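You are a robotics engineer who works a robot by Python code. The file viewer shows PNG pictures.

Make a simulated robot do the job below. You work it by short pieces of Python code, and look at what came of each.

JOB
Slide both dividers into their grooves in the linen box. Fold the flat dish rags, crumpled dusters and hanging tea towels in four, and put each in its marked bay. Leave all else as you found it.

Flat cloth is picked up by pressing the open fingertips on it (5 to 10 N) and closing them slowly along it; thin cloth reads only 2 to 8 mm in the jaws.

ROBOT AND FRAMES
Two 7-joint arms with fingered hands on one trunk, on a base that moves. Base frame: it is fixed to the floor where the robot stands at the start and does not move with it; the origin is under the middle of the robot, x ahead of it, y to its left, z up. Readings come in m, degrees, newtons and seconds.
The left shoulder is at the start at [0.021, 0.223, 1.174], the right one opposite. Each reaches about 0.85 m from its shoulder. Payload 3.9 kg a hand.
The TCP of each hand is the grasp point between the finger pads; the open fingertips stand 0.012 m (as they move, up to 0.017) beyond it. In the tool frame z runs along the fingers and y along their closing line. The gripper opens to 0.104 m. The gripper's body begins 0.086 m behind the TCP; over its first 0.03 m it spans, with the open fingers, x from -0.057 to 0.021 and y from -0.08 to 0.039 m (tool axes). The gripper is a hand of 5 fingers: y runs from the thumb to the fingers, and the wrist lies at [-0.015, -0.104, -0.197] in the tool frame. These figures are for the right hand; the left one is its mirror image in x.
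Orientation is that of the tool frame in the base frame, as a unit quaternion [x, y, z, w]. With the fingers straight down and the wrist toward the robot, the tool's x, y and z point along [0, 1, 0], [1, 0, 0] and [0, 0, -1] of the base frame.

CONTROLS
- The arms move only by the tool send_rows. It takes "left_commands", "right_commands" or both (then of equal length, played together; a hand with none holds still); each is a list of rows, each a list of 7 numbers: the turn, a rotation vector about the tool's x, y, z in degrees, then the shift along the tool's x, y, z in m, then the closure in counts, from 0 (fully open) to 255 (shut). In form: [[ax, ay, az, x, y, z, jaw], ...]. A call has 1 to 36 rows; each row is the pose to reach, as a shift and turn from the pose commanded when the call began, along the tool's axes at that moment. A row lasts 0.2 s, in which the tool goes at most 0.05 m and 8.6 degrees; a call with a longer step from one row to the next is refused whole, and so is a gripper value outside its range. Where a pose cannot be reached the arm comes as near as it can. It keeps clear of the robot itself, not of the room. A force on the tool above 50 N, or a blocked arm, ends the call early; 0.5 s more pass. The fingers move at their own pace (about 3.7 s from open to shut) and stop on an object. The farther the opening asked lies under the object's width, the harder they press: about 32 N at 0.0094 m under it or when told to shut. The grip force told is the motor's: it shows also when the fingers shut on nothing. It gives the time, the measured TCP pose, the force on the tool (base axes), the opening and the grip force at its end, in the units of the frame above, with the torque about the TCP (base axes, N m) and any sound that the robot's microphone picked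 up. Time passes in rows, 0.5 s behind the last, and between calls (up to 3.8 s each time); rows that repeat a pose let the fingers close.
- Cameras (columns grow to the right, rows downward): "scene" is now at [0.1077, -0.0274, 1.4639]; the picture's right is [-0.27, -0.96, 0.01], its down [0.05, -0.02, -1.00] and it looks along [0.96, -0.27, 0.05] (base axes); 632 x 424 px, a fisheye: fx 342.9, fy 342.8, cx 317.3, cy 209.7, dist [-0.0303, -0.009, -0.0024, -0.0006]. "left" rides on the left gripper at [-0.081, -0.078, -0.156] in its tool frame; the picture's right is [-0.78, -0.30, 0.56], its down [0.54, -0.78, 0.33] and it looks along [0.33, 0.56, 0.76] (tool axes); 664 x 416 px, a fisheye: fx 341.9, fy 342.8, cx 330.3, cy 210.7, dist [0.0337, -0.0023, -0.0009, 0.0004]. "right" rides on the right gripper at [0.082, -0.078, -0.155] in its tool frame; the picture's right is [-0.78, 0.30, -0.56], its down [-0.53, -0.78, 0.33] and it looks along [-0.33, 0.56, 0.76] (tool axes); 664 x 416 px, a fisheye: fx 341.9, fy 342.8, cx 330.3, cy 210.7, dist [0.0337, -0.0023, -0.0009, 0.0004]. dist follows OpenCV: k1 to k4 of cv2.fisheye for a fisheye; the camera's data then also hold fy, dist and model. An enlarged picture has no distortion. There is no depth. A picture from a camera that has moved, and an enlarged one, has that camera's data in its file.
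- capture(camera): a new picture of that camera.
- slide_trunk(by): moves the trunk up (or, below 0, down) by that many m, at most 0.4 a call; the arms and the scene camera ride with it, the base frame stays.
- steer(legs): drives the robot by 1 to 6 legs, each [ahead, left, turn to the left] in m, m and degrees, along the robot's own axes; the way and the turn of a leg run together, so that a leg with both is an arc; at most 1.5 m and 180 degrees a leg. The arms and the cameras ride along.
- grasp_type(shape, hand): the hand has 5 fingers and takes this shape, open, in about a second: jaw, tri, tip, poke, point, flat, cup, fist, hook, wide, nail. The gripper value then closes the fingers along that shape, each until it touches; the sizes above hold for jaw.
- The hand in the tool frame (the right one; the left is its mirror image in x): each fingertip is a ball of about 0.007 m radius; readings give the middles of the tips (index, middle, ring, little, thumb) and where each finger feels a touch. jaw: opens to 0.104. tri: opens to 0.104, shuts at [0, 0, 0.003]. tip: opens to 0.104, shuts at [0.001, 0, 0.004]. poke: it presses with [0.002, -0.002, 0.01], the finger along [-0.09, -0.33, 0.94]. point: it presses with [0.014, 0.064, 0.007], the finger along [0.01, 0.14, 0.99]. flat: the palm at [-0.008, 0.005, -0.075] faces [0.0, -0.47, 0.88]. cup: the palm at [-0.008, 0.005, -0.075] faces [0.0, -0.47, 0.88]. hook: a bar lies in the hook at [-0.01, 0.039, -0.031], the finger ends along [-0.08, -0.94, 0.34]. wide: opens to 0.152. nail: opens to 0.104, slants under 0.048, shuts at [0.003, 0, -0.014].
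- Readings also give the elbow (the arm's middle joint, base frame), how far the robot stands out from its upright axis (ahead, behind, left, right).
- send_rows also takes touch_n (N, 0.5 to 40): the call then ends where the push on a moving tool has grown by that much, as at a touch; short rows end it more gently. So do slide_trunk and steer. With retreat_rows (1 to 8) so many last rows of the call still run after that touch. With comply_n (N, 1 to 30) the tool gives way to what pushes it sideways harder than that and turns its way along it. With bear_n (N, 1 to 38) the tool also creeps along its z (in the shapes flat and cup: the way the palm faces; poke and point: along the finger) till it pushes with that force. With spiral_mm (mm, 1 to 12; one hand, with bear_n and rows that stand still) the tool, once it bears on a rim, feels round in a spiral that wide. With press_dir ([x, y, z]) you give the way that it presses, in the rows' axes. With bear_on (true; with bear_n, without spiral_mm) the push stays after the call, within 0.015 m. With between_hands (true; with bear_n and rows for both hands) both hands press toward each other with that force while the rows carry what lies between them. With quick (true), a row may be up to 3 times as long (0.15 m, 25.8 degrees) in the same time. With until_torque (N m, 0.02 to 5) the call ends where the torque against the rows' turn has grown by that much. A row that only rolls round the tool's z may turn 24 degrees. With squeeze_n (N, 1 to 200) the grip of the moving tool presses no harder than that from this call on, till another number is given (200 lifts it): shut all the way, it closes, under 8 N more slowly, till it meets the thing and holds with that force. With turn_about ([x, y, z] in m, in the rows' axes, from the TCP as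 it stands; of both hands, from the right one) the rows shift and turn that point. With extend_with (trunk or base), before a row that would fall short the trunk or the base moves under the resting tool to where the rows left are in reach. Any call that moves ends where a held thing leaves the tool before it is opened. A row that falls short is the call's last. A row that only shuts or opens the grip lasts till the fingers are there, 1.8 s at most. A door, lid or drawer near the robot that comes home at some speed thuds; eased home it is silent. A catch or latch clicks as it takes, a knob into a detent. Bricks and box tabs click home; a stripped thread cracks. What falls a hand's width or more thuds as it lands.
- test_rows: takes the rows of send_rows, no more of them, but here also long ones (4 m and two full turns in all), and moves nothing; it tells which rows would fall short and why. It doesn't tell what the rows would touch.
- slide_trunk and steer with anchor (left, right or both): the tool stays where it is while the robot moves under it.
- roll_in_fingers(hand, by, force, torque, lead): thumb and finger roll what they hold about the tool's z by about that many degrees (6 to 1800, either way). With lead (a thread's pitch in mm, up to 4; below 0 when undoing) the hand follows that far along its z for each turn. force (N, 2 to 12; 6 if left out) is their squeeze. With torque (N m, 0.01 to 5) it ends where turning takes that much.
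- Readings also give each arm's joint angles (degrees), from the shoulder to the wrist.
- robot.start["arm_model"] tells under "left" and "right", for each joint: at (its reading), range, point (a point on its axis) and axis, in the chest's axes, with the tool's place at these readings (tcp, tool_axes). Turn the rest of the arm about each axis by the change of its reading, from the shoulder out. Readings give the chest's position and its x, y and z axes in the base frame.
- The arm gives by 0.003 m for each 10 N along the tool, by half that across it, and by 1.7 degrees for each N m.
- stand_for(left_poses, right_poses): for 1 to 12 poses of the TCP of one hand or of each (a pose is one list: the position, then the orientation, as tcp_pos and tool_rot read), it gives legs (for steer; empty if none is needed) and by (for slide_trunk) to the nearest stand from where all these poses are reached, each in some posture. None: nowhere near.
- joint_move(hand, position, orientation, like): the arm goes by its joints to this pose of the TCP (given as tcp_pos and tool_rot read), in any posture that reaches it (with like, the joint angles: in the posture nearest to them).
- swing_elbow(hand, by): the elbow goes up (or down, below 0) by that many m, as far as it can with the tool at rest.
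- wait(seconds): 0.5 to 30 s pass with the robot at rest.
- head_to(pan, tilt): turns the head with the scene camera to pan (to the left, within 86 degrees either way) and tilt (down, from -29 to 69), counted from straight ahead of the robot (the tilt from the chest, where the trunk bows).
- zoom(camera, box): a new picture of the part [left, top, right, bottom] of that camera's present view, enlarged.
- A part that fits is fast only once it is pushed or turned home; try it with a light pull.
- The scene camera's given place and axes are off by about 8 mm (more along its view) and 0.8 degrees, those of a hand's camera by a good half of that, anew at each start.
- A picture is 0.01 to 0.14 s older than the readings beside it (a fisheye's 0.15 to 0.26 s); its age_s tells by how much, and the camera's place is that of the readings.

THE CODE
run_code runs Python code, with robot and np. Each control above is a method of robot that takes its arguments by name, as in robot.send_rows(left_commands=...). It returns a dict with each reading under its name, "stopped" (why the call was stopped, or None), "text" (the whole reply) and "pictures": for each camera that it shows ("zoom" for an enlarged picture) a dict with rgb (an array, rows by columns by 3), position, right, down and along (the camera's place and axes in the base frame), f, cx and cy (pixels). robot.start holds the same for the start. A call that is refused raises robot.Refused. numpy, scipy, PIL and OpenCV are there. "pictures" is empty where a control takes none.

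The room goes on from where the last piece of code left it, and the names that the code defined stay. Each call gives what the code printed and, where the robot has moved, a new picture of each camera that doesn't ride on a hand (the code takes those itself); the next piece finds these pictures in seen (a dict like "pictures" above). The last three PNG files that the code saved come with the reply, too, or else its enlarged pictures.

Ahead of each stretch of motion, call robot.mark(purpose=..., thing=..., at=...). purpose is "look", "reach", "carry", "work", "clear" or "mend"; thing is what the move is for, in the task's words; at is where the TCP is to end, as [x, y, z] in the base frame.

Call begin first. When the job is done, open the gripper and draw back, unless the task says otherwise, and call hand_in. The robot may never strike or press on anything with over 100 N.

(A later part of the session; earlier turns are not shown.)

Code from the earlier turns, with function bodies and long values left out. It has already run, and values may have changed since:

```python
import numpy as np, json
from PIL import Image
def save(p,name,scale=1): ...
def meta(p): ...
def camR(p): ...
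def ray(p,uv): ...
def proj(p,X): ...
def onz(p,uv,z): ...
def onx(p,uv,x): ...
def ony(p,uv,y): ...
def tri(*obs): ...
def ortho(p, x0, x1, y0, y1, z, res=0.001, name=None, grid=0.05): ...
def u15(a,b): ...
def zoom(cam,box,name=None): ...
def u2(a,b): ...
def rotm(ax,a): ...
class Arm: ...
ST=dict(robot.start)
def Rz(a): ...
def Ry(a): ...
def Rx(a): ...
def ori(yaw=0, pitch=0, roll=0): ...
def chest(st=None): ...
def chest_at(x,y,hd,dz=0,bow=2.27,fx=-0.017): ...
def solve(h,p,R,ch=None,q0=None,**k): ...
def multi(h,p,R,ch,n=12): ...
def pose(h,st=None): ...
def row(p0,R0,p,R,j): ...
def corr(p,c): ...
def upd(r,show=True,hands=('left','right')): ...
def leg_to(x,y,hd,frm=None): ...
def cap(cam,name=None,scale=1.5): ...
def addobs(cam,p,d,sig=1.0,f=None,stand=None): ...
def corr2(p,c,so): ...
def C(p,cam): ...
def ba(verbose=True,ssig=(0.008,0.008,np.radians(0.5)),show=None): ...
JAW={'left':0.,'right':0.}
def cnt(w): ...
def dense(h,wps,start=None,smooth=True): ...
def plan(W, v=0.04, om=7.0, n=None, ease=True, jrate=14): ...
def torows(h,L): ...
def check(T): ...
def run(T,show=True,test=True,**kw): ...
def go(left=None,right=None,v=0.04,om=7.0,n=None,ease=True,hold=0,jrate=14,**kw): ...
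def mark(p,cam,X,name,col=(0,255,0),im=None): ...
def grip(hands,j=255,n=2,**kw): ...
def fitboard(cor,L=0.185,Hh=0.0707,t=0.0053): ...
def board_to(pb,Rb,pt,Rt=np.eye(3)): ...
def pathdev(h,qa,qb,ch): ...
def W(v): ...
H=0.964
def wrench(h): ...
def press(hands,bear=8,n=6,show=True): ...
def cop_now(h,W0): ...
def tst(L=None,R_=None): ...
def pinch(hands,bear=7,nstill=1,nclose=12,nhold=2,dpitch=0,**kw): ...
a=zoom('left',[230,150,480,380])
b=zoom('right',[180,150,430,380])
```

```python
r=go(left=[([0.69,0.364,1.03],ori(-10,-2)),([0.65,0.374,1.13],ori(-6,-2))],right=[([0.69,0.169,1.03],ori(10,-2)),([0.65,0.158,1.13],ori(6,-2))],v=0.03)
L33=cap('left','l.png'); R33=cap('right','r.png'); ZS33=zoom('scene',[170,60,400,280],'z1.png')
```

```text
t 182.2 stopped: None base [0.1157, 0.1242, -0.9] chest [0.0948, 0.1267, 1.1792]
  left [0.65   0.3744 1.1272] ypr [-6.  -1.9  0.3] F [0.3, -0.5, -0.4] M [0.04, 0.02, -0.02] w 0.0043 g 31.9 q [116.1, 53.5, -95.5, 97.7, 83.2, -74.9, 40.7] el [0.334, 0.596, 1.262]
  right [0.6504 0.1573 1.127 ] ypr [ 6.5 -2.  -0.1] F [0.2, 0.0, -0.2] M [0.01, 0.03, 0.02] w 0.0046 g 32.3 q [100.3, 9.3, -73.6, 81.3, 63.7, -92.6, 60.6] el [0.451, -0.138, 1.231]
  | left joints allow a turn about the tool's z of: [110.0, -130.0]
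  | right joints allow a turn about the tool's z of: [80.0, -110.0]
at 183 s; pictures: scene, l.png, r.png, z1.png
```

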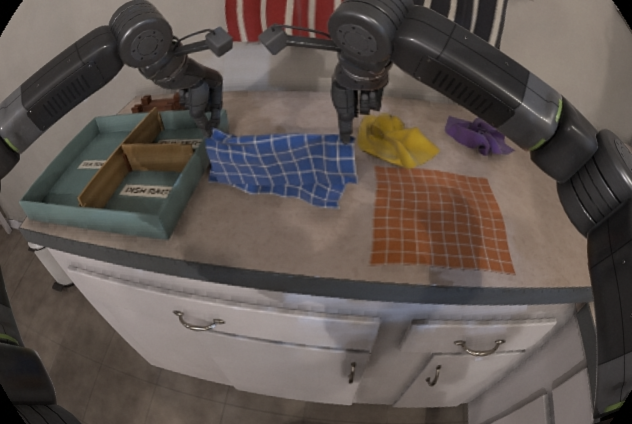

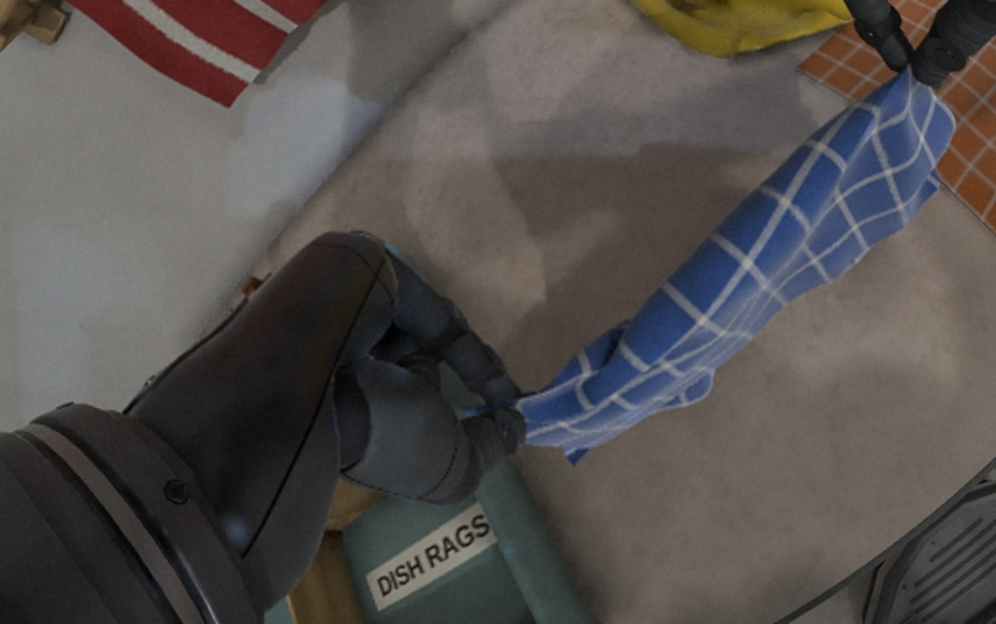

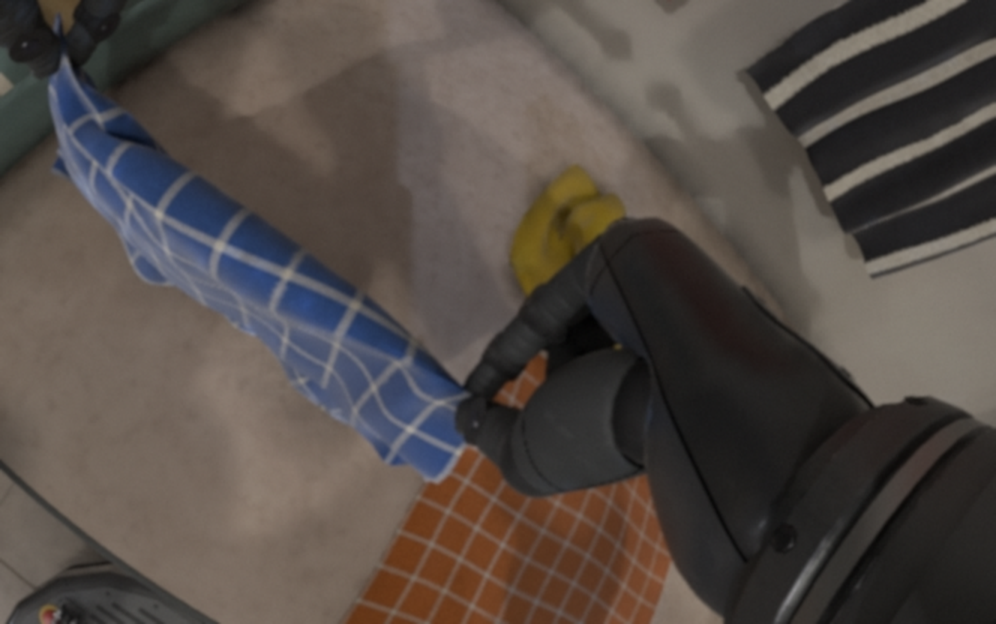

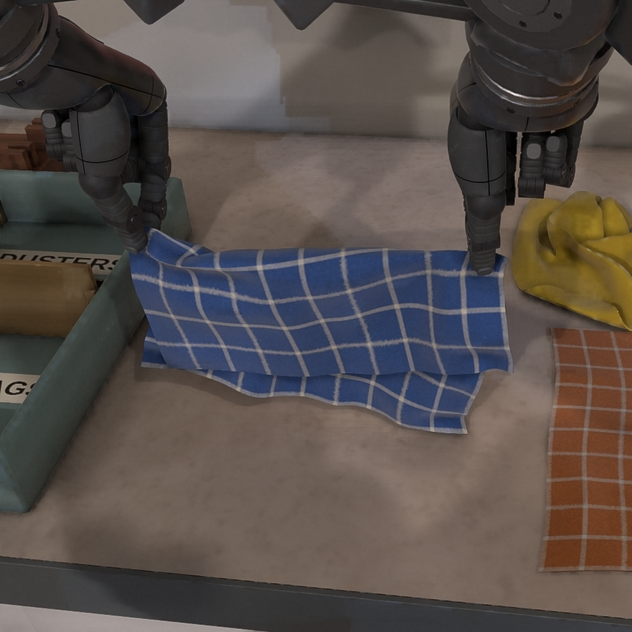

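```python
robot.mark(purpose="mend", thing="blue dish rag", at=[0.725,0.374,0.984])
path=[(0.56,1.15,0),(0.485,1.135,-3),(0.48,1.095,-5),(0.54,1.06,-12),(0.62,1.03,-20),(0.69,1.003,-25),(0.725,0.986,-25)]
T=plan({'left':[([x,0.375,z],ori(-6,pt)) for x,z,pt in path],'right':[([x,0.156,z],ori(6,pt)) for x,z,pt in path]},v=0.03); print(len(T['left']))
r=run(T)
L34=cap('left','l.png'); ZS34=zoom('scene',[170,110,400,300],'z1.png')
ortho(C(ZS34,'scene'),0.48,0.80,0.05,0.46,H+0.006,res=0.0005,name='o.png');
```

```text
18
t 187.8 stopped: None base [0.1157, 0.1242, -0.9] chest [0.0964, 0.1267, 1.1788]
  left [0.7248 0.3738 0.9859] ypr [ -6.1 -25.2  -0.4] F [11.7, -8.0, 0.7] M [0.03, 0.04, -0.06] w 0.0043 g 32.1 q [99.4, 30.9, -99.0, 54.5, 94.6, -77.9, 18.4] el [0.428, 0.494, 1.212]
  right [0.7266 0.1563 0.9861] ypr [  6.1 -25.1   0.4] F [0.6, -0.2, -0.1] M [0.02, 0.06, 0.01] w 0.0046 g 31.3 q [95.0, -19.6, -83.6, 6.7, 81.2, -81.9, 19.7] el [0.433, 0.025, 1.195]
  | left joints allow a turn about the tool's z of: [40.0, -70.0]
  | right joints allow a turn about the tool's z of: [0.0, -20.0]
at 188 s; pictures: scene, l.png, z1.png, o.png
```

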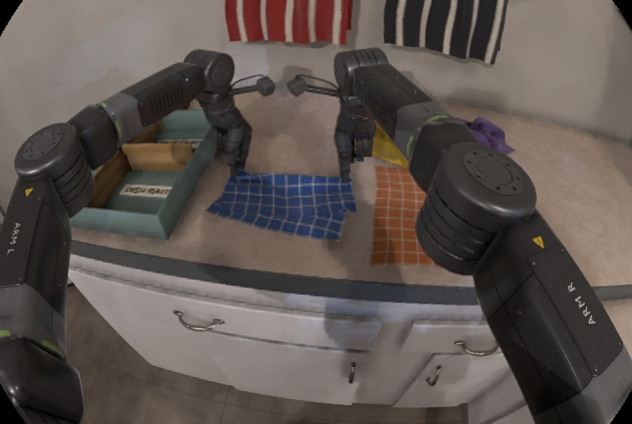

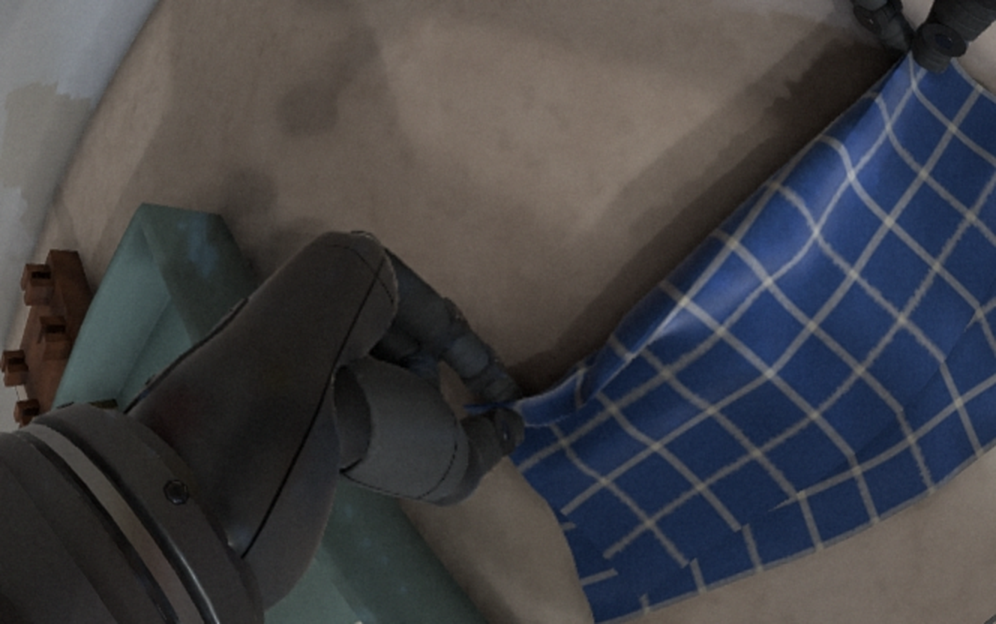

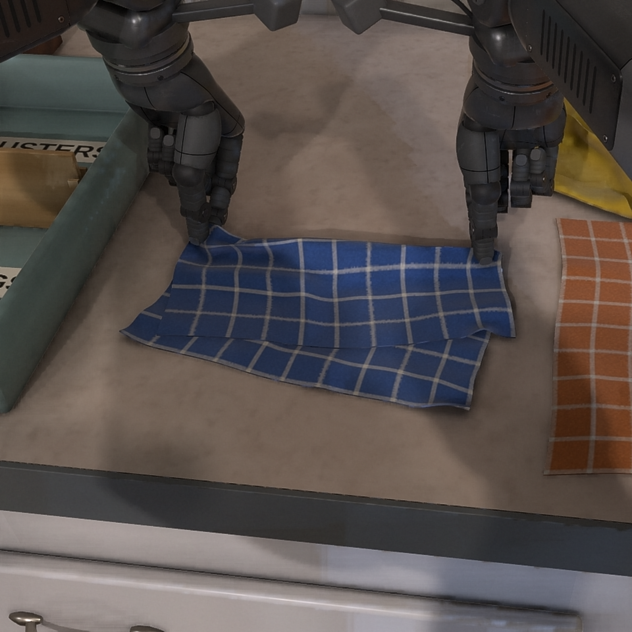

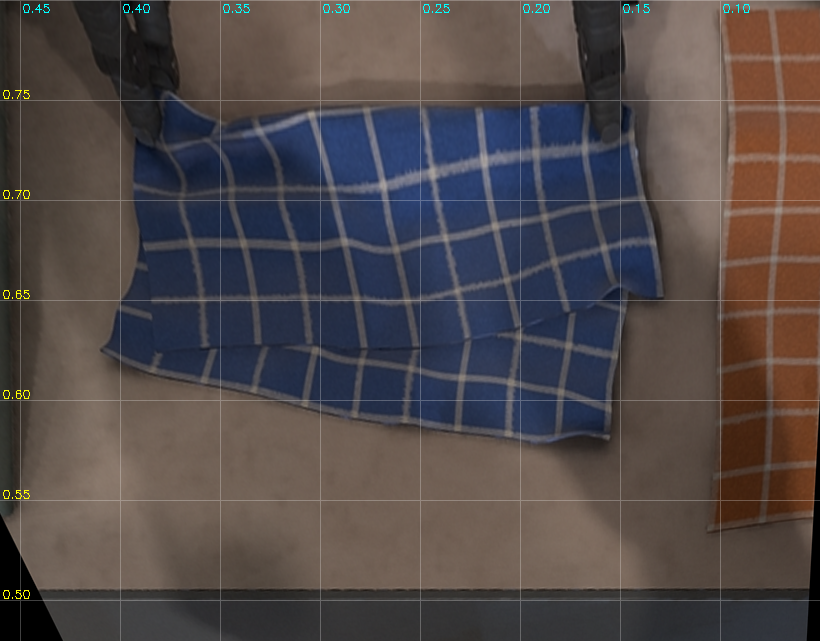

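```python
robot.mark(purpose="mend", thing="blue dish rag", at=[0.665,0.166,0.983])
r=go(right=[([0.71,0.157,0.982],ori(2,-28)),([0.693,0.159,0.982],ori(-2,-30))],v=0.01)
ZS35=zoom('scene',[170,110,400,300],'z1.png'); R35=cap('right','r.png')
ortho(C(ZS35,'scene'),0.48,0.80,0.05,0.46,H+0.006,res=0.0005,name='o.png');
```

```text
t 190.6 stopped: None base [0.1157, 0.1242, -0.9] chest [0.0962, 0.1267, 1.1792]
  right [0.6918 0.1589 0.9821] ypr [ -2.4 -30.   -0.5] F [0.8, -0.4, -0.2] M [0.05, 0.08, 0.01] w 0.0045 g 31.6 q [93.8, -8.8, -85.7, 31.7, 82.4, -88.4, 41.7] el [0.451, -0.034, 1.19]
  | right joints allow a turn about the tool's z of: [10.0, -50.0]
at 191 s; pictures: scene, z1.png, r.png, o.png
```

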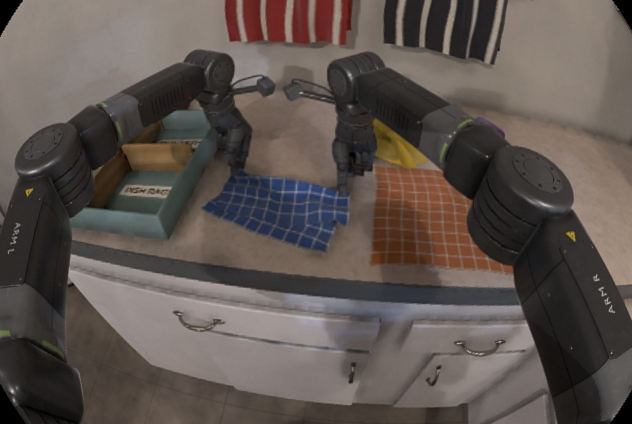

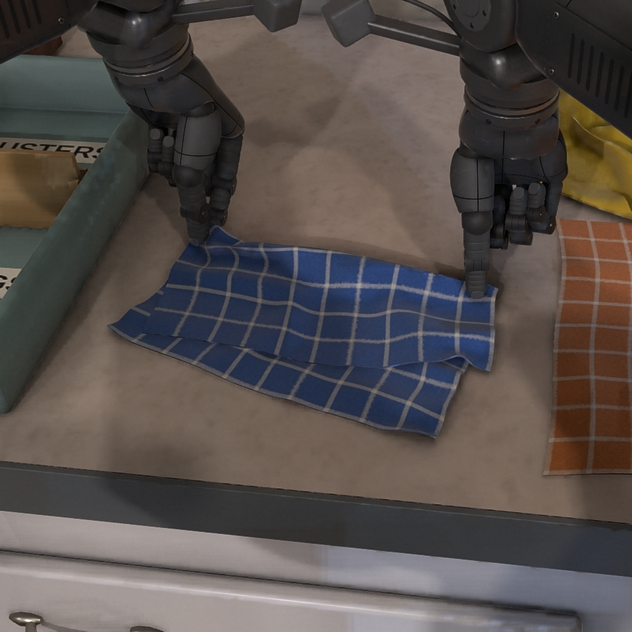

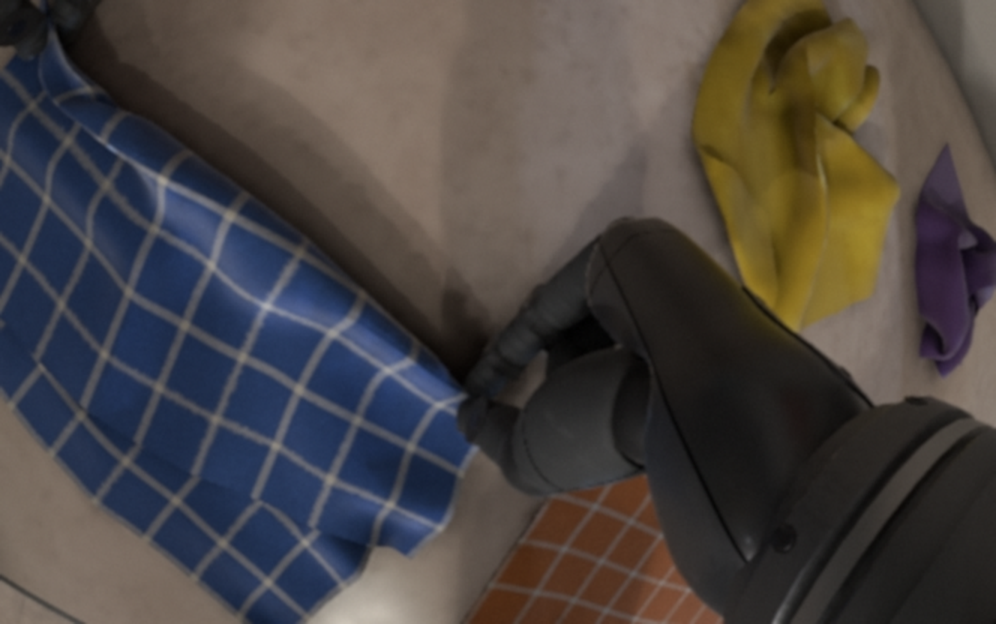

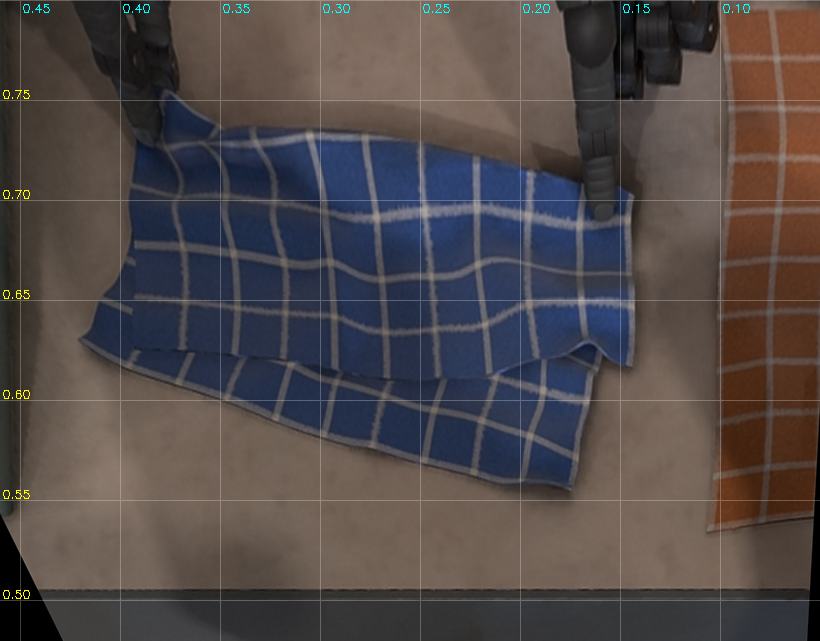

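```python
robot.mark(purpose="mend", thing="blue dish rag", at=[0.618,0.165,0.975])
pl,Rl=pose('left'); pr,Rr=pose('right'); j=cnt(0.025); JAW['left']=j
T=plan({'left':[(pl+[0.006,0,0.035],ori(-6,-15),cnt(0.03)),([0.65,0.30,1.05],ori(-15,10),cnt(0.015)),([0.575,0.205,1.02],ori(-22,25),255),([0.567,0.19,0.985],ori(-22,25),255)],
        'right':[(pr+[0,0,0.003],Rr),(pr+[0,0,0.008],ori(-2,-25)),(pr+[0,0,0.012],ori(-2,-20)),(pr+[0,0,0.014],ori(-2,-20))]},v=0.035)
T['left']=[(pl,Rl,j)]*3+T['left']; T['right']=[(pr,Rr,255)]*3+T['right']
r=run(T)
ZS36=zoom('scene',[170,110,400,300],'z1.png'); L36=cap('left','l.png'); R36=cap('right','r.png')
```

```text
t 195.5 stopped: None base [0.1157, 0.1242, -0.9] chest [0.0953, 0.1263, 1.1788]
  left [0.5669 0.19   0.9848] ypr [-21.9  25.3   0.2] F [0.1, -0.1, -0.1] M [0.0, -0.02, 0.0] w 0.0 g 13.6 q [90.6, 46.3, -101.6, 133.7, 17.1, -66.3, 86.7] el [0.38, 0.567, 1.168]
  right [0.6902 0.1589 0.9956] ypr [ -1.8 -20.1   0.3] F [0.5, -0.2, -0.2] M [0.01, 0.05, 0.01] w 0.0046 g 32.2 q [95.0, 0.0, -86.9, 53.1, 76.9, -84.0, 54.4] el [0.457, -0.084, 1.196]
  | left joints allow a turn about the tool's z of: [60.0, -90.0]
  | right joints allow a turn about the tool's z of: [40.0, -70.0]
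at 196 s; pictures: scene, z1.png, l.png, r.png
```

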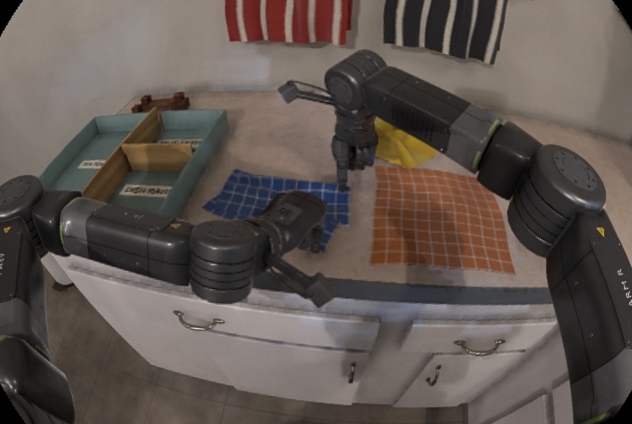

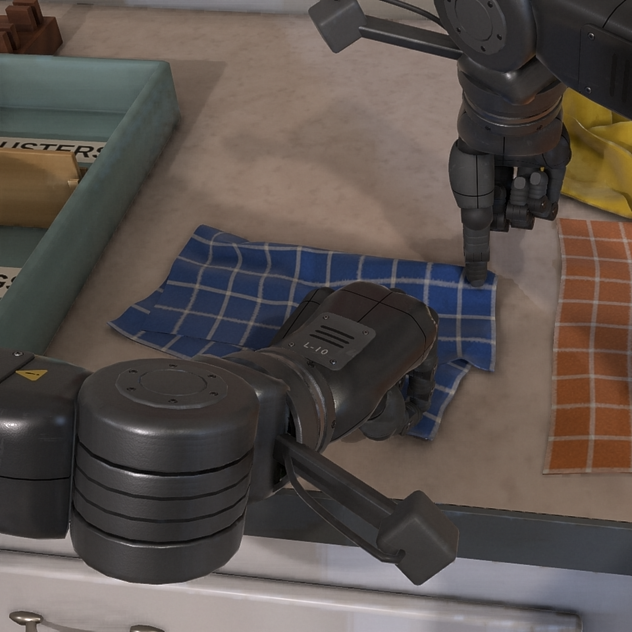

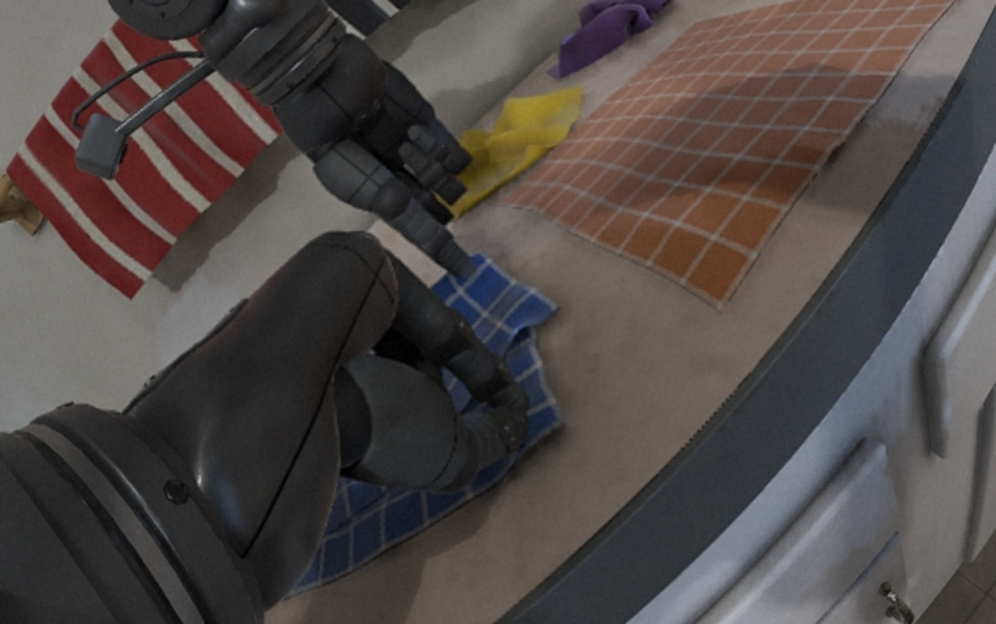

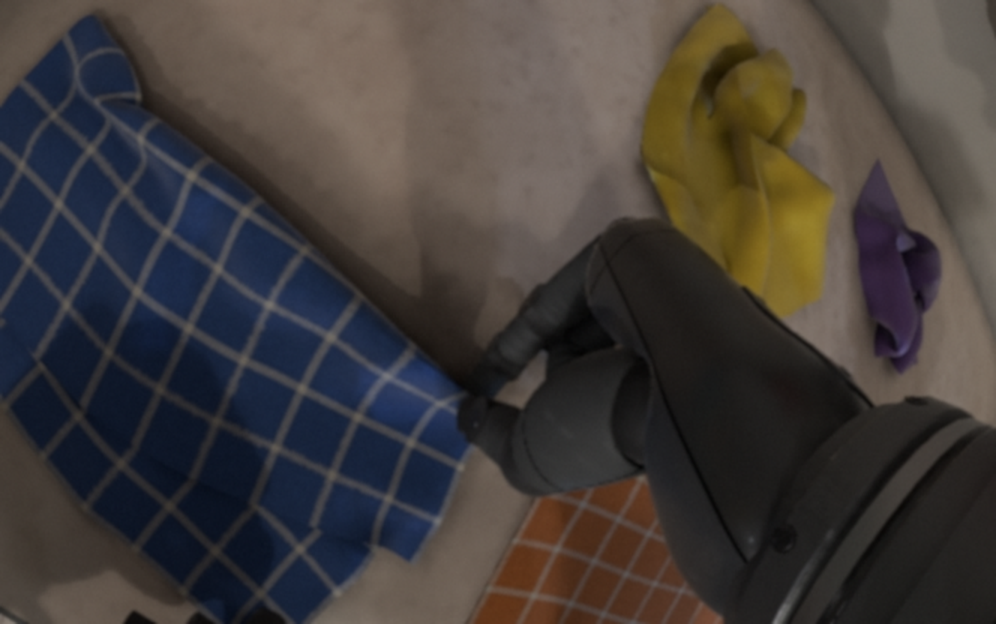

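```python
R_=ori(-22,25)
r=go(left=[([0.574,0.19,0.981],R_),([0.574,0.19,0.972],R_)],v=0.003,ease=False,touch_n=2.0)
p,R=pose('left'); print(p)
z=p[2]-0.0005
r=go(left=[([0.60,0.181,z],R_),([0.622,0.169,z],R_)],v=0.01)
ZS37=zoom('scene',[170,110,400,300],'z1.png'); L37=cap('left','l.png'); R37=cap('right','r.png')
```

```text
t 201.1 stopped: stopped in row 6 (left hand): the force on the tool changed by as much as was asked; the commanded pose now lies on the row's line, as far along as the tool got base [0.1157, 0.1242, -0.9] chest [0.0955, 0.1264, 1.1782]
  left [0.5746 0.1898 0.9777] ypr [-22.3  24.7  -0.1] F [0.6, -0.3, 1.5] M [0.0, 0.01, 0.0] w 0.0 g 32.1 q [89.9, 46.3, -101.6, 131.7, 17.3, -63.8, 85.9] el [0.38, 0.567, 1.164]
  | left joints allow a turn about the tool's z of: [60.0, -90.0]
  | stopped in row 6 (left hand): the force on the tool changed by as much as was asked; the commanded pose now lies on the row's line, as far along as the tool got
[0.5746 0.1898 0.9777]
t 203.1 stopped: None base [0.1157, 0.1242, -0.9] chest [0.0955, 0.1262, 1.1782]
  left [0.6218 0.1696 0.977 ] ypr [-21.9  25.    0.1] F [0.0, 0.0, 0.5] M [-0.02, 0.0, -0.02] w 0.0 g 31.4 q [89.5, 40.6, -99.8, 121.4, 19.5, -60.0, 83.7] el [0.401, 0.542, 1.162]
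  | left joints allow a turn about the tool's z of: [60.0, -110.0]
at 204 s; pictures: scene, z1.png, l.png, r.png
```

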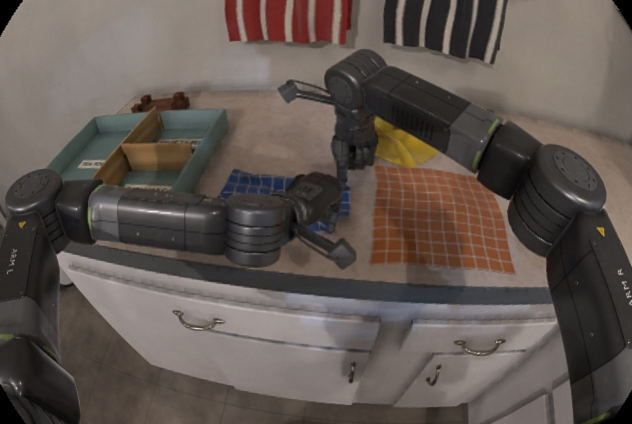

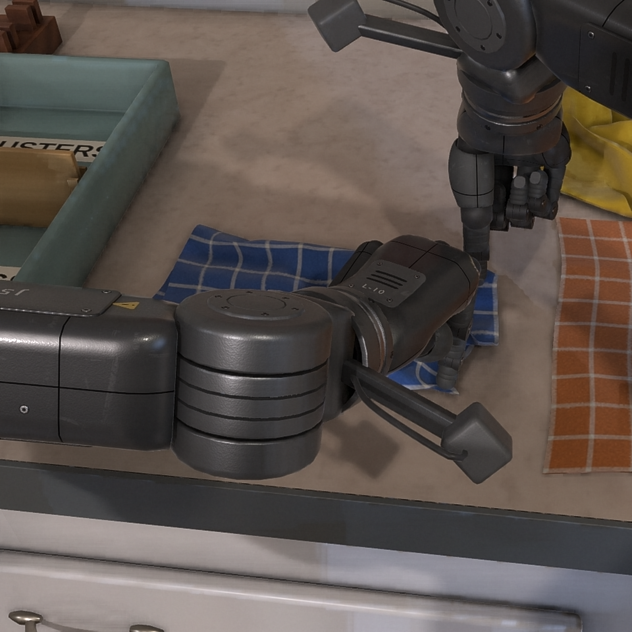

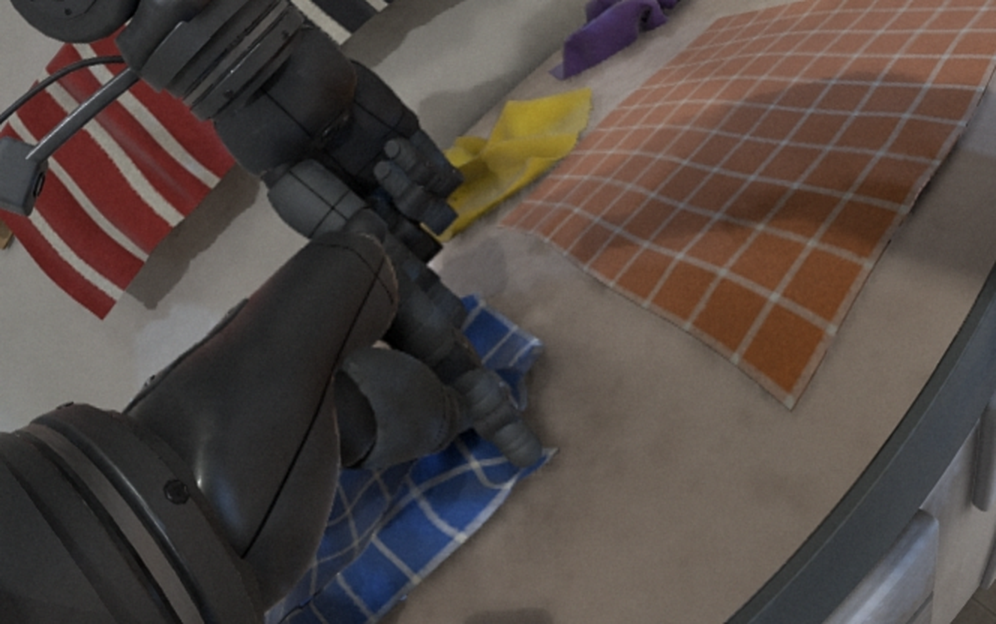

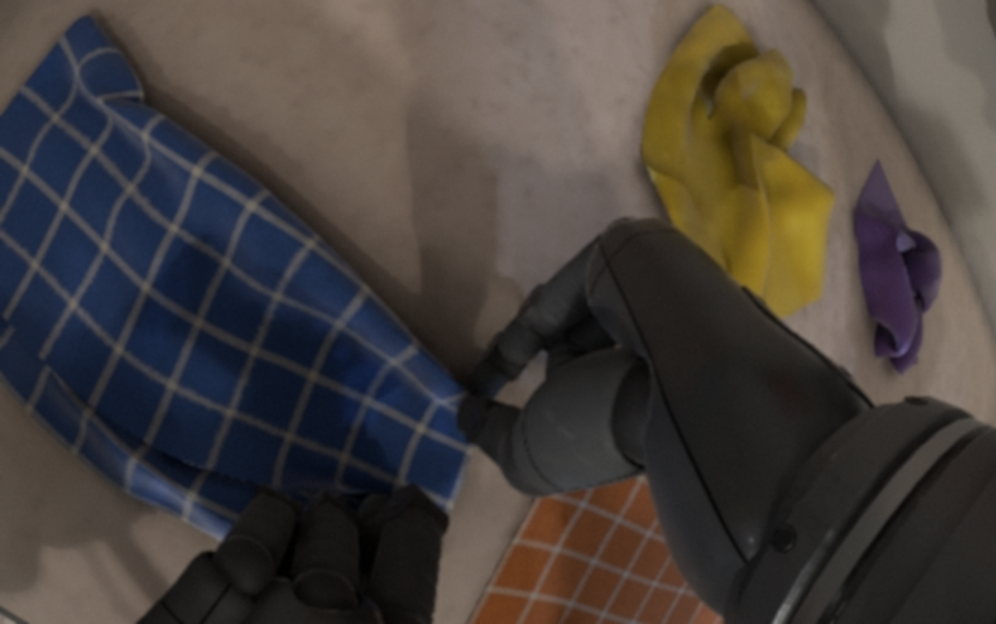

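```python
robot.mark(purpose="mend", thing="blue dish rag", at=[0.60,0.38,1.09])
pl,Rl=pose('left'); pr,Rr=pose('right'); j=cnt(0.025); JAW['right']=j
T=plan({'left':[(pl+[-0.012,0.004,0.035],ori(-22,22),cnt(0.02)),([0.59,0.30,1.07],ori(-15,10),cnt(0.045)),([0.60,0.385,1.09],ori(-10,0),cnt(0.05))],
        'right':[(pr+[0.005,0,0.025],ori(-2,-15),cnt(0.035)),([0.68,0.13,1.07],ori(3,-5),cnt(0.045)),([0.62,0.11,1.10],ori(8,0),cnt(0.05))]},v=0.035)
T['left']=[(pl+[0,0,0.003*i],Rl,cnt(0.015)) for i in (1,2,3)]+T['left'][1:]; T['right']=[(pr,Rr,j)]*3+T['right'][1:]
r=run(T)
ZS38=zoom('scene',[180,130,380,290],'z1.png'); L38=cap('left','l.png'); R38=cap('right')
ortho(C(ZS38,'scene'),0.48,0.80,0.05,0.46,H+0.006,res=0.0005,name='o.png'); print(ST['left_fingertips'])
```

```text
t 208.1 stopped: None base [0.1157, 0.1242, -0.9] chest [0.0945, 0.1265, 1.1794]
  left [0.5993 0.3851 1.0895] ypr [-9.9 -0.   0. ] F [0.5, -0.4, -0.2] M [0.05, 0.05, 0.0] w 0.0488 g 0.1 q [113.8, 64.3, -95.9, 112.6, 79.8, -70.7, 42.2] el [0.29, 0.632, 1.236]
  right [0.6199 0.1099 1.0998] ypr [ 7.9 -0.1  0.1] F [0.0, -0.3, -0.3] M [0.04, -0.01, 0.01] w 0.0493 g 0.1 q [104.7, 22.0, -84.2, 98.3, 68.9, -84.6, 68.2] el [0.431, -0.207, 1.249]
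  | left joints allow a turn about the tool's z of: [180.0, -160.0]
  | right joints allow a turn about the tool's z of: [110.0, -140.0]
[[-0.0001, 0.0313, 0.0039], [0.0091, -0.0044, -0.0474], [0.0253, -0.0073, -0.055], [0.0371, -0.0079, -0.0624], [-0.0008, -0.0334, 0.0039]]
at 208 s; pictures: scene, z1.png, l.png, o.png
```

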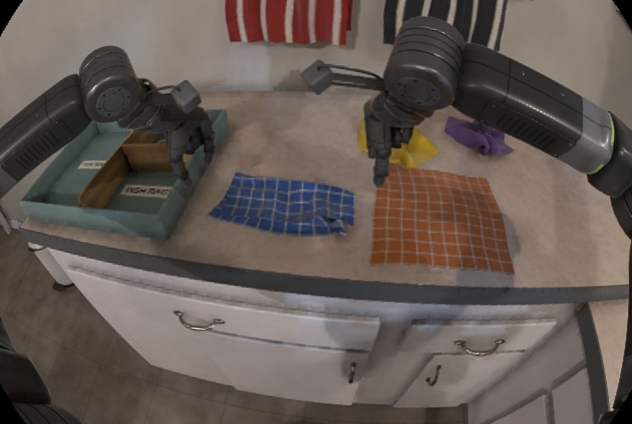

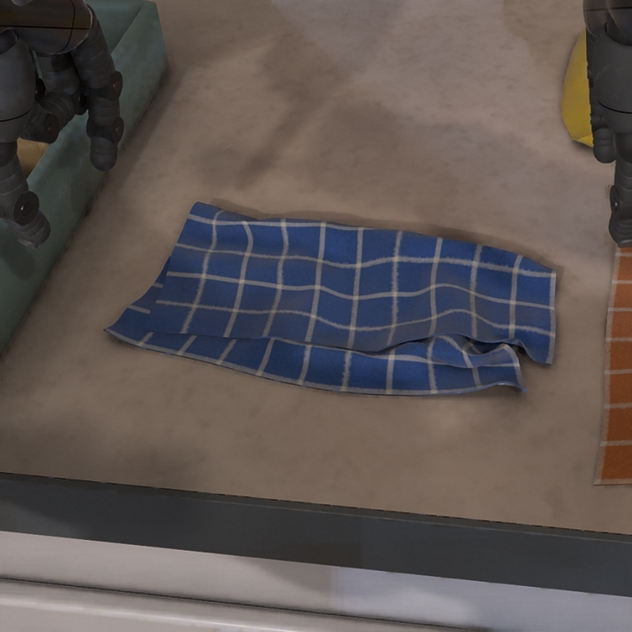

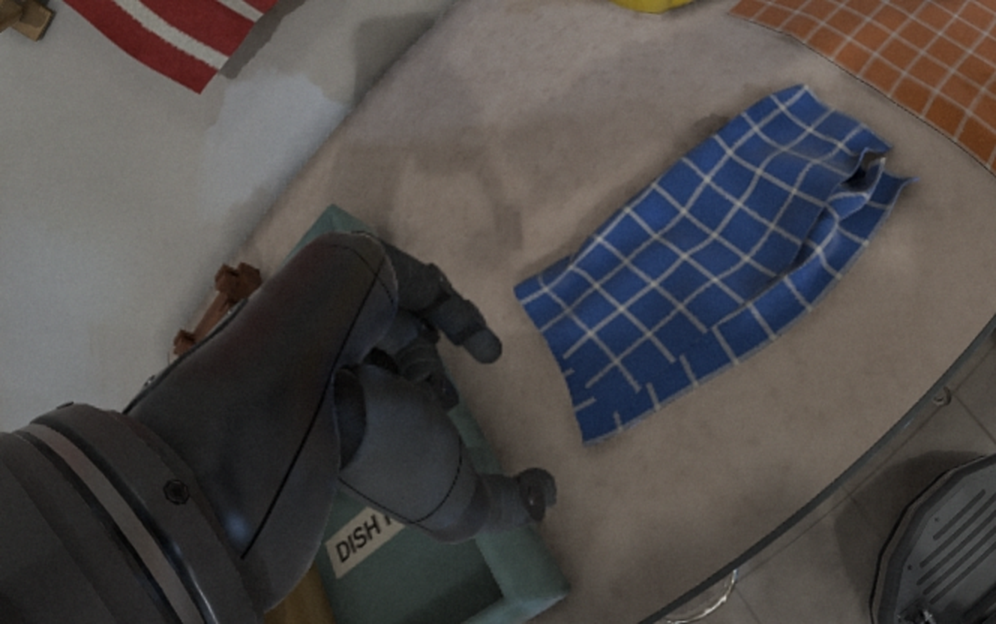

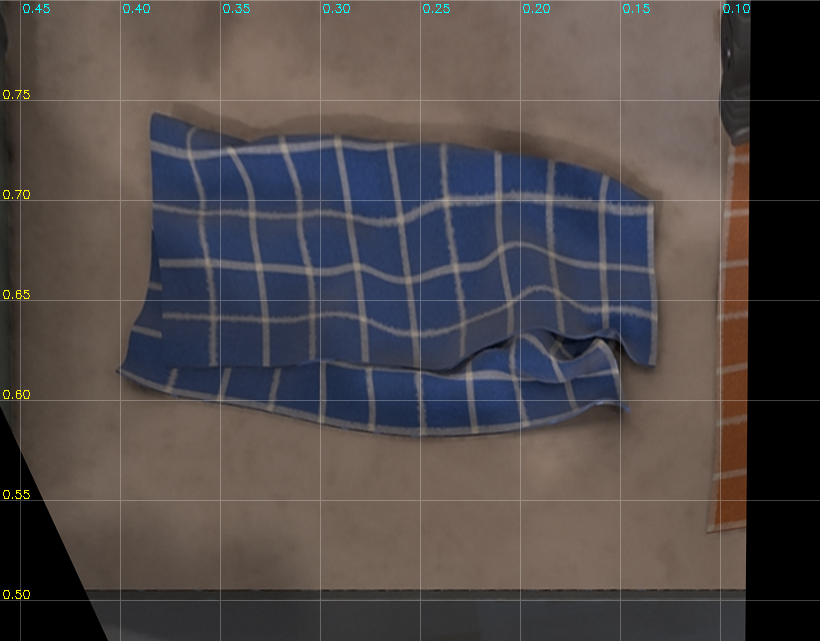

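```python
robot.mark(purpose="mend", thing="blue dish rag", at=[0.647,0.141,0.977])
Rl=ori(-5,28)
r=go(left=[([0.62,0.391,1.03],Rl,cnt(0.012)),([0.631,0.390,0.99],Rl,cnt(0.012))],right=[([0.645,0.138,1.04],ori(4,0.5),cnt(0.04)),([0.648,0.141,0.988],ori(4,0.5),cnt(0.038))],v=0.03)
def tips(h):
    p,R=pose(h); return np.array(ST[h+'_fingertips'])@R.T+p
def hover_view(hands,z=0.967,name='z1.png'):
    ims=[];out={}
    for h in hands:
        a=zoom(h,[240,150,470,380] if h=='left' else [194,150,424,380]); out[h]=a
        t=tips(h)[[0,4]].copy(); t[:,2]=z; print(h,'tips on top',t[:,:2].round(4).tolist())
        ims.append(mark(a,h,t,None))
    Image.fromarray(np.hstack(ims)).save(name); return out
hv=hover_view(['left','right'])
```

```text
t 210.8 stopped: None base [0.1157, 0.1242, -0.9] chest [0.0945, 0.1268, 1.1789]
  left [0.6314 0.39   0.9901] ypr [-5.2 28.2 -0. ] F [0.4, 0.0, -0.1] M [0.0, 0.0, -0.01] w 0.0111 g 0.1 q [92.6, 72.2, -103.5, 125.5, 16.1, -49.2, 82.5] el [0.26, 0.651, 1.174]
  right [0.6483 0.141  0.988 ] ypr [ 4.   0.4 -0.1] F [0.1, -0.3, 0.1] M [0.03, 0.03, 0.02] w 0.0399 g 0.1 q [94.9, 15.3, -92.2, 92.2, 56.4, -77.9, 76.4] el [0.449, -0.171, 1.193]
  | left joints allow a turn about the tool's z of: [30.0, -110.0]
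  | right joints allow a turn about the tool's z of: [100.0, -130.0]
left tips on top [[0.6444, 0.3879], [0.6202, 0.3905]]
right tips on top [[0.6739, 0.1433], [0.6215, 0.1394]]
at 211 s; pictures: scene, z1.png
```

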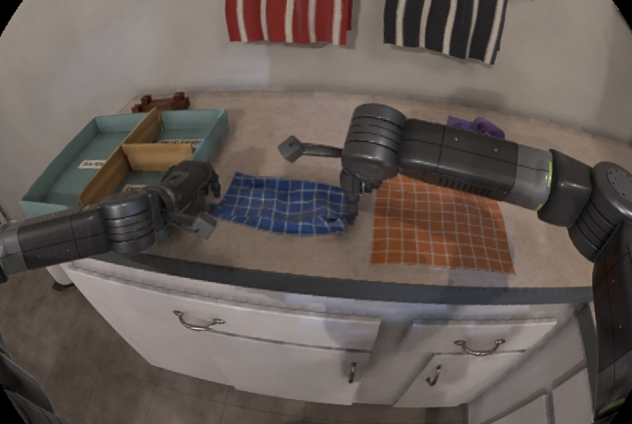

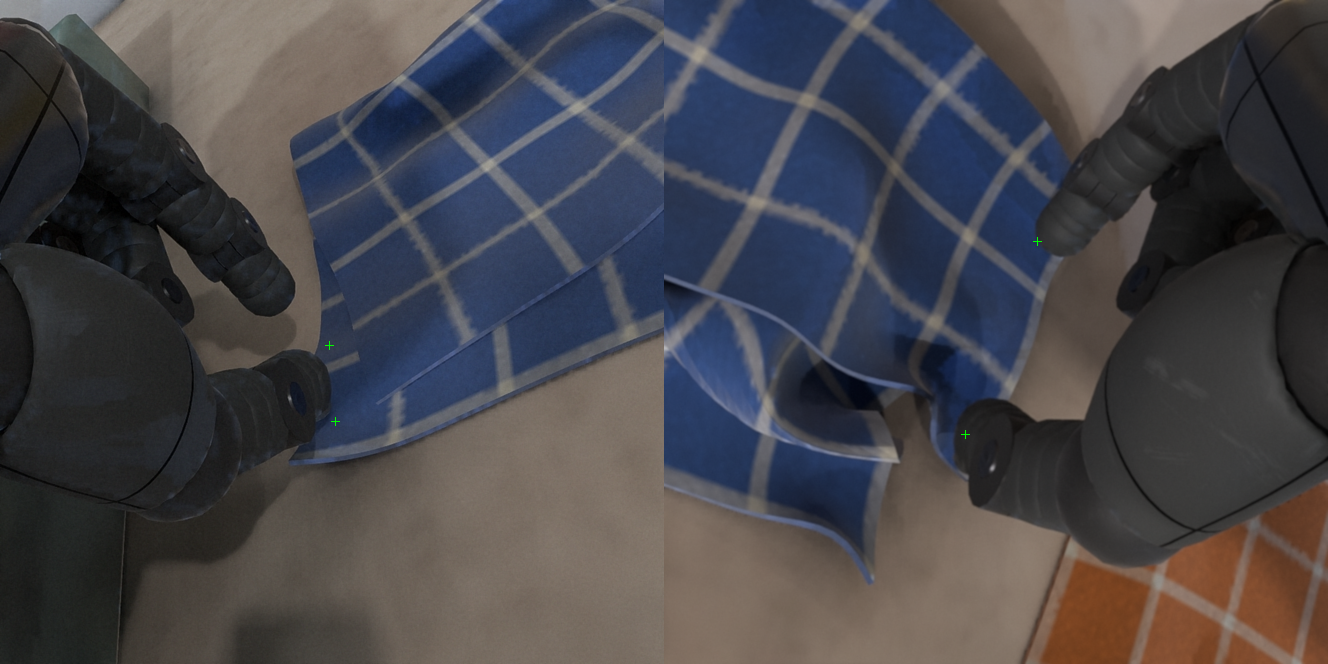

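```python
r=go(left=[([0.631,0.391,0.982],Rl)],right=[([0.642,0.1385,0.981],ori(4,0.5),cnt(0.027))],n=3)
cop=press(['left','right'],bear=6,n=6)
hv=hover_view(['left','right'])
```

```text
t 211.9 stopped: None base [0.1157, 0.1242, -0.9] chest [0.094, 0.1265, 1.1789]
  left [0.6303 0.3905 0.9833] ypr [-5.2 28.2 -0. ] F [-0.4, -0.1, 3.3] M [0.0, 0.09, -0.02] w 0.0114 g 0.1 q [91.4, 72.2, -103.5, 125.3, 14.5, -48.9, 83.5] el [0.26, 0.651, 1.172]
  right [0.6422 0.1379 0.9811] ypr [ 3.9  0.4 -0.1] F [0.2, -0.3, 0.0] M [0.03, 0.03, 0.02] w 0.0256 g 0.0 q [94.3, 16.1, -92.7, 94.0, 55.4, -78.0, 77.6] el [0.448, -0.175, 1.189]
  | left_touch: [-, -, -, -, [-0.0034, -0.015, 0.0114]]
  | left joints allow a turn about the tool's z of: [30.0, -110.0]
  | right joints allow a turn about the tool's z of: [110.0, -140.0]
t 213.5 stopped: None base [0.1157, 0.1242, -0.9] chest [0.0927, 0.1263, 1.1789]
  left [0.6311 0.3902 0.9841] ypr [-5.1 28.5 -0.1] F [-0.4, 0.0, 8.1] M [-0.03, 0.11, -0.04] w 0.0104 g 0.0 q [91.2, 72.0, -103.4, 125.0, 14.3, -48.7, 83.6] el [0.261, 0.651, 1.172]
  right [0.6418 0.1389 0.9784] ypr [ 4.   0.5 -0. ] F [-0.2, -0.3, 5.8] M [0.03, 0.11, 0.02] w 0.0291 g 0.1 q [93.8, 15.9, -92.7, 93.7, 55.0, -77.7, 77.7] el [0.449, -0.174, 1.187]
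  | left_mean force: [-0.19, -0.25, 5.43]
  | left_touch: [-, -, -, -, [-0.0038, -0.016, 0.0116]]
  | right_mean force: [-0.07, -0.12, 4.49]
  | left joints allow a turn about the tool's z of: [30.0, -110.0]
  | right joints allow a turn about the tool's z of: [110.0, -140.0]
left F [0.  0.1 4.8] centre of pressure (tool x,y) [-0.0066 -0.0032] tips [[-0.0009, 0.0126, 0.0043], [0.0091, -0.0044, -0.0474], [0.0253, -0.0073, -0.055], [0.0364, -0.0087, -0.0622], [0.0001, -0.0129, 0.0027]]
right F [-0.4  0.   5.8] centre of pressure (tool x,y) [ 0.001  -0.0138] tips [[-0.0007, 0.0208, 0.004], [-0.0092, -0.0044, -0.0465], [-0.0246, -0.0072, -0.0562], [-0.0368, -0.0085, -0.062], [0.0, -0.0215, 0.0033]]
left tips on top [[0.6441, 0.3881], [0.6211, 0.3912]]
right tips on top [[0.6626, 0.1396], [0.6204, 0.1374]]
at 213 s; pictures: scene, z1.png
```

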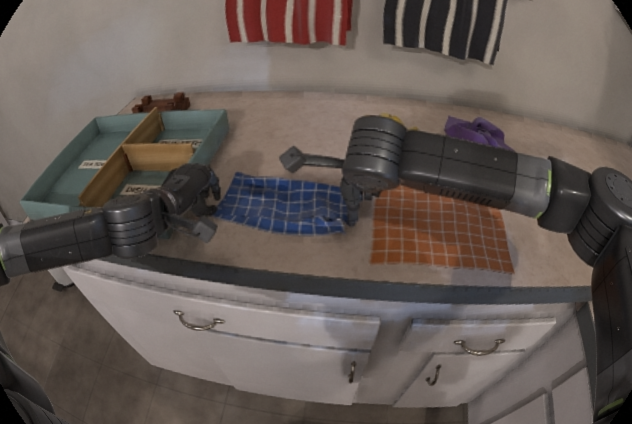

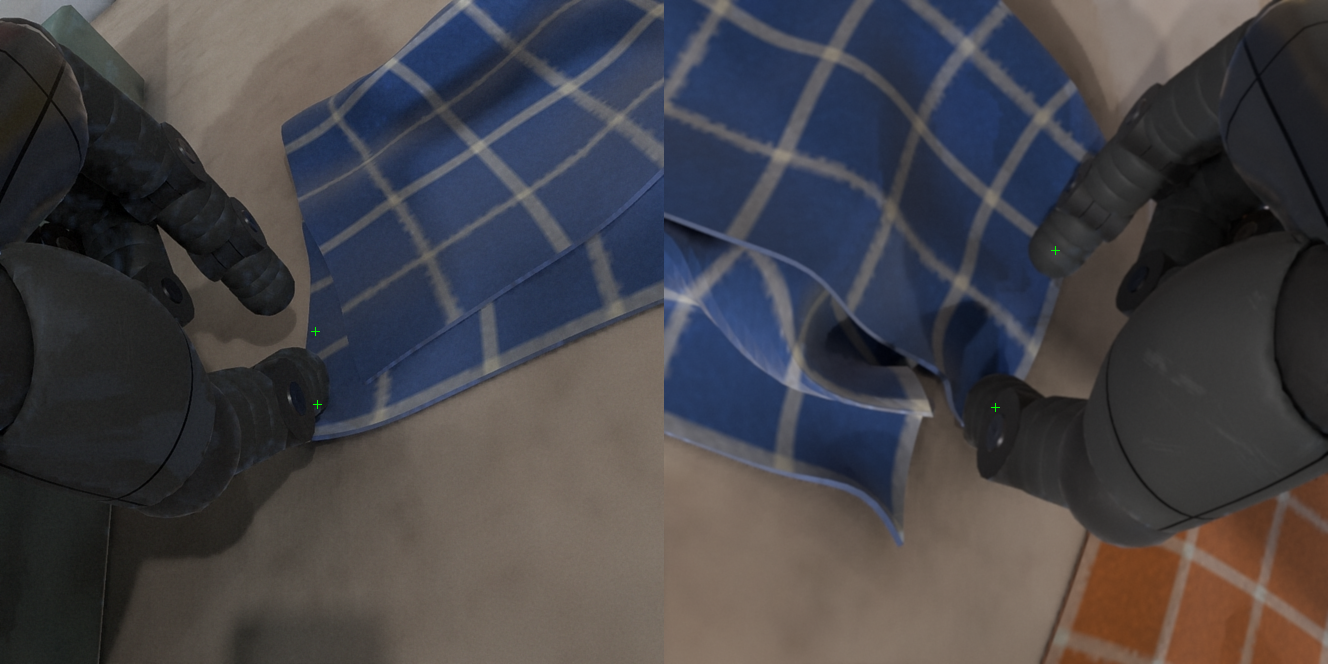

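```python
r=pinch(['right'],bear=8,nstill=2,nclose=8,nhold=1,dpitch=-1.0)
hv=hover_view(['right']); print(ST['left_wrist_force'])
```

```text
t 216.6 stopped: None base [0.1157, 0.1242, -0.9] chest [0.0929, 0.1264, 1.1789]
  right [0.6421 0.1399 0.9761] ypr [4.  0.1 0.1] F [0.1, 0.3, 7.4] M [0.03, 0.0, 0.03] w 0.0057 g 31.3 q [93.5, 15.7, -92.5, 93.2, 55.3, -77.6, 77.3] el [0.449, -0.173, 1.185]
  | left_mean force: [1.02, -0.47, 8.39]
  | left_touch: [-, -, -, -, [-0.0039, -0.0171, 0.012]]
  | right_mean force: [1.05, 0.03, 7.73]
  | right joints allow a turn about the tool's z of: [100.0, -130.0]
right tips [0.0018, 0.0049, 0.0005] [-0.0057, -0.0024, -0.0001]
right tips on top [[0.6469, 0.142], [0.6401, 0.134]]
[1.5, -0.5, 8.5]
at 217 s; pictures: scene, z1.png
```

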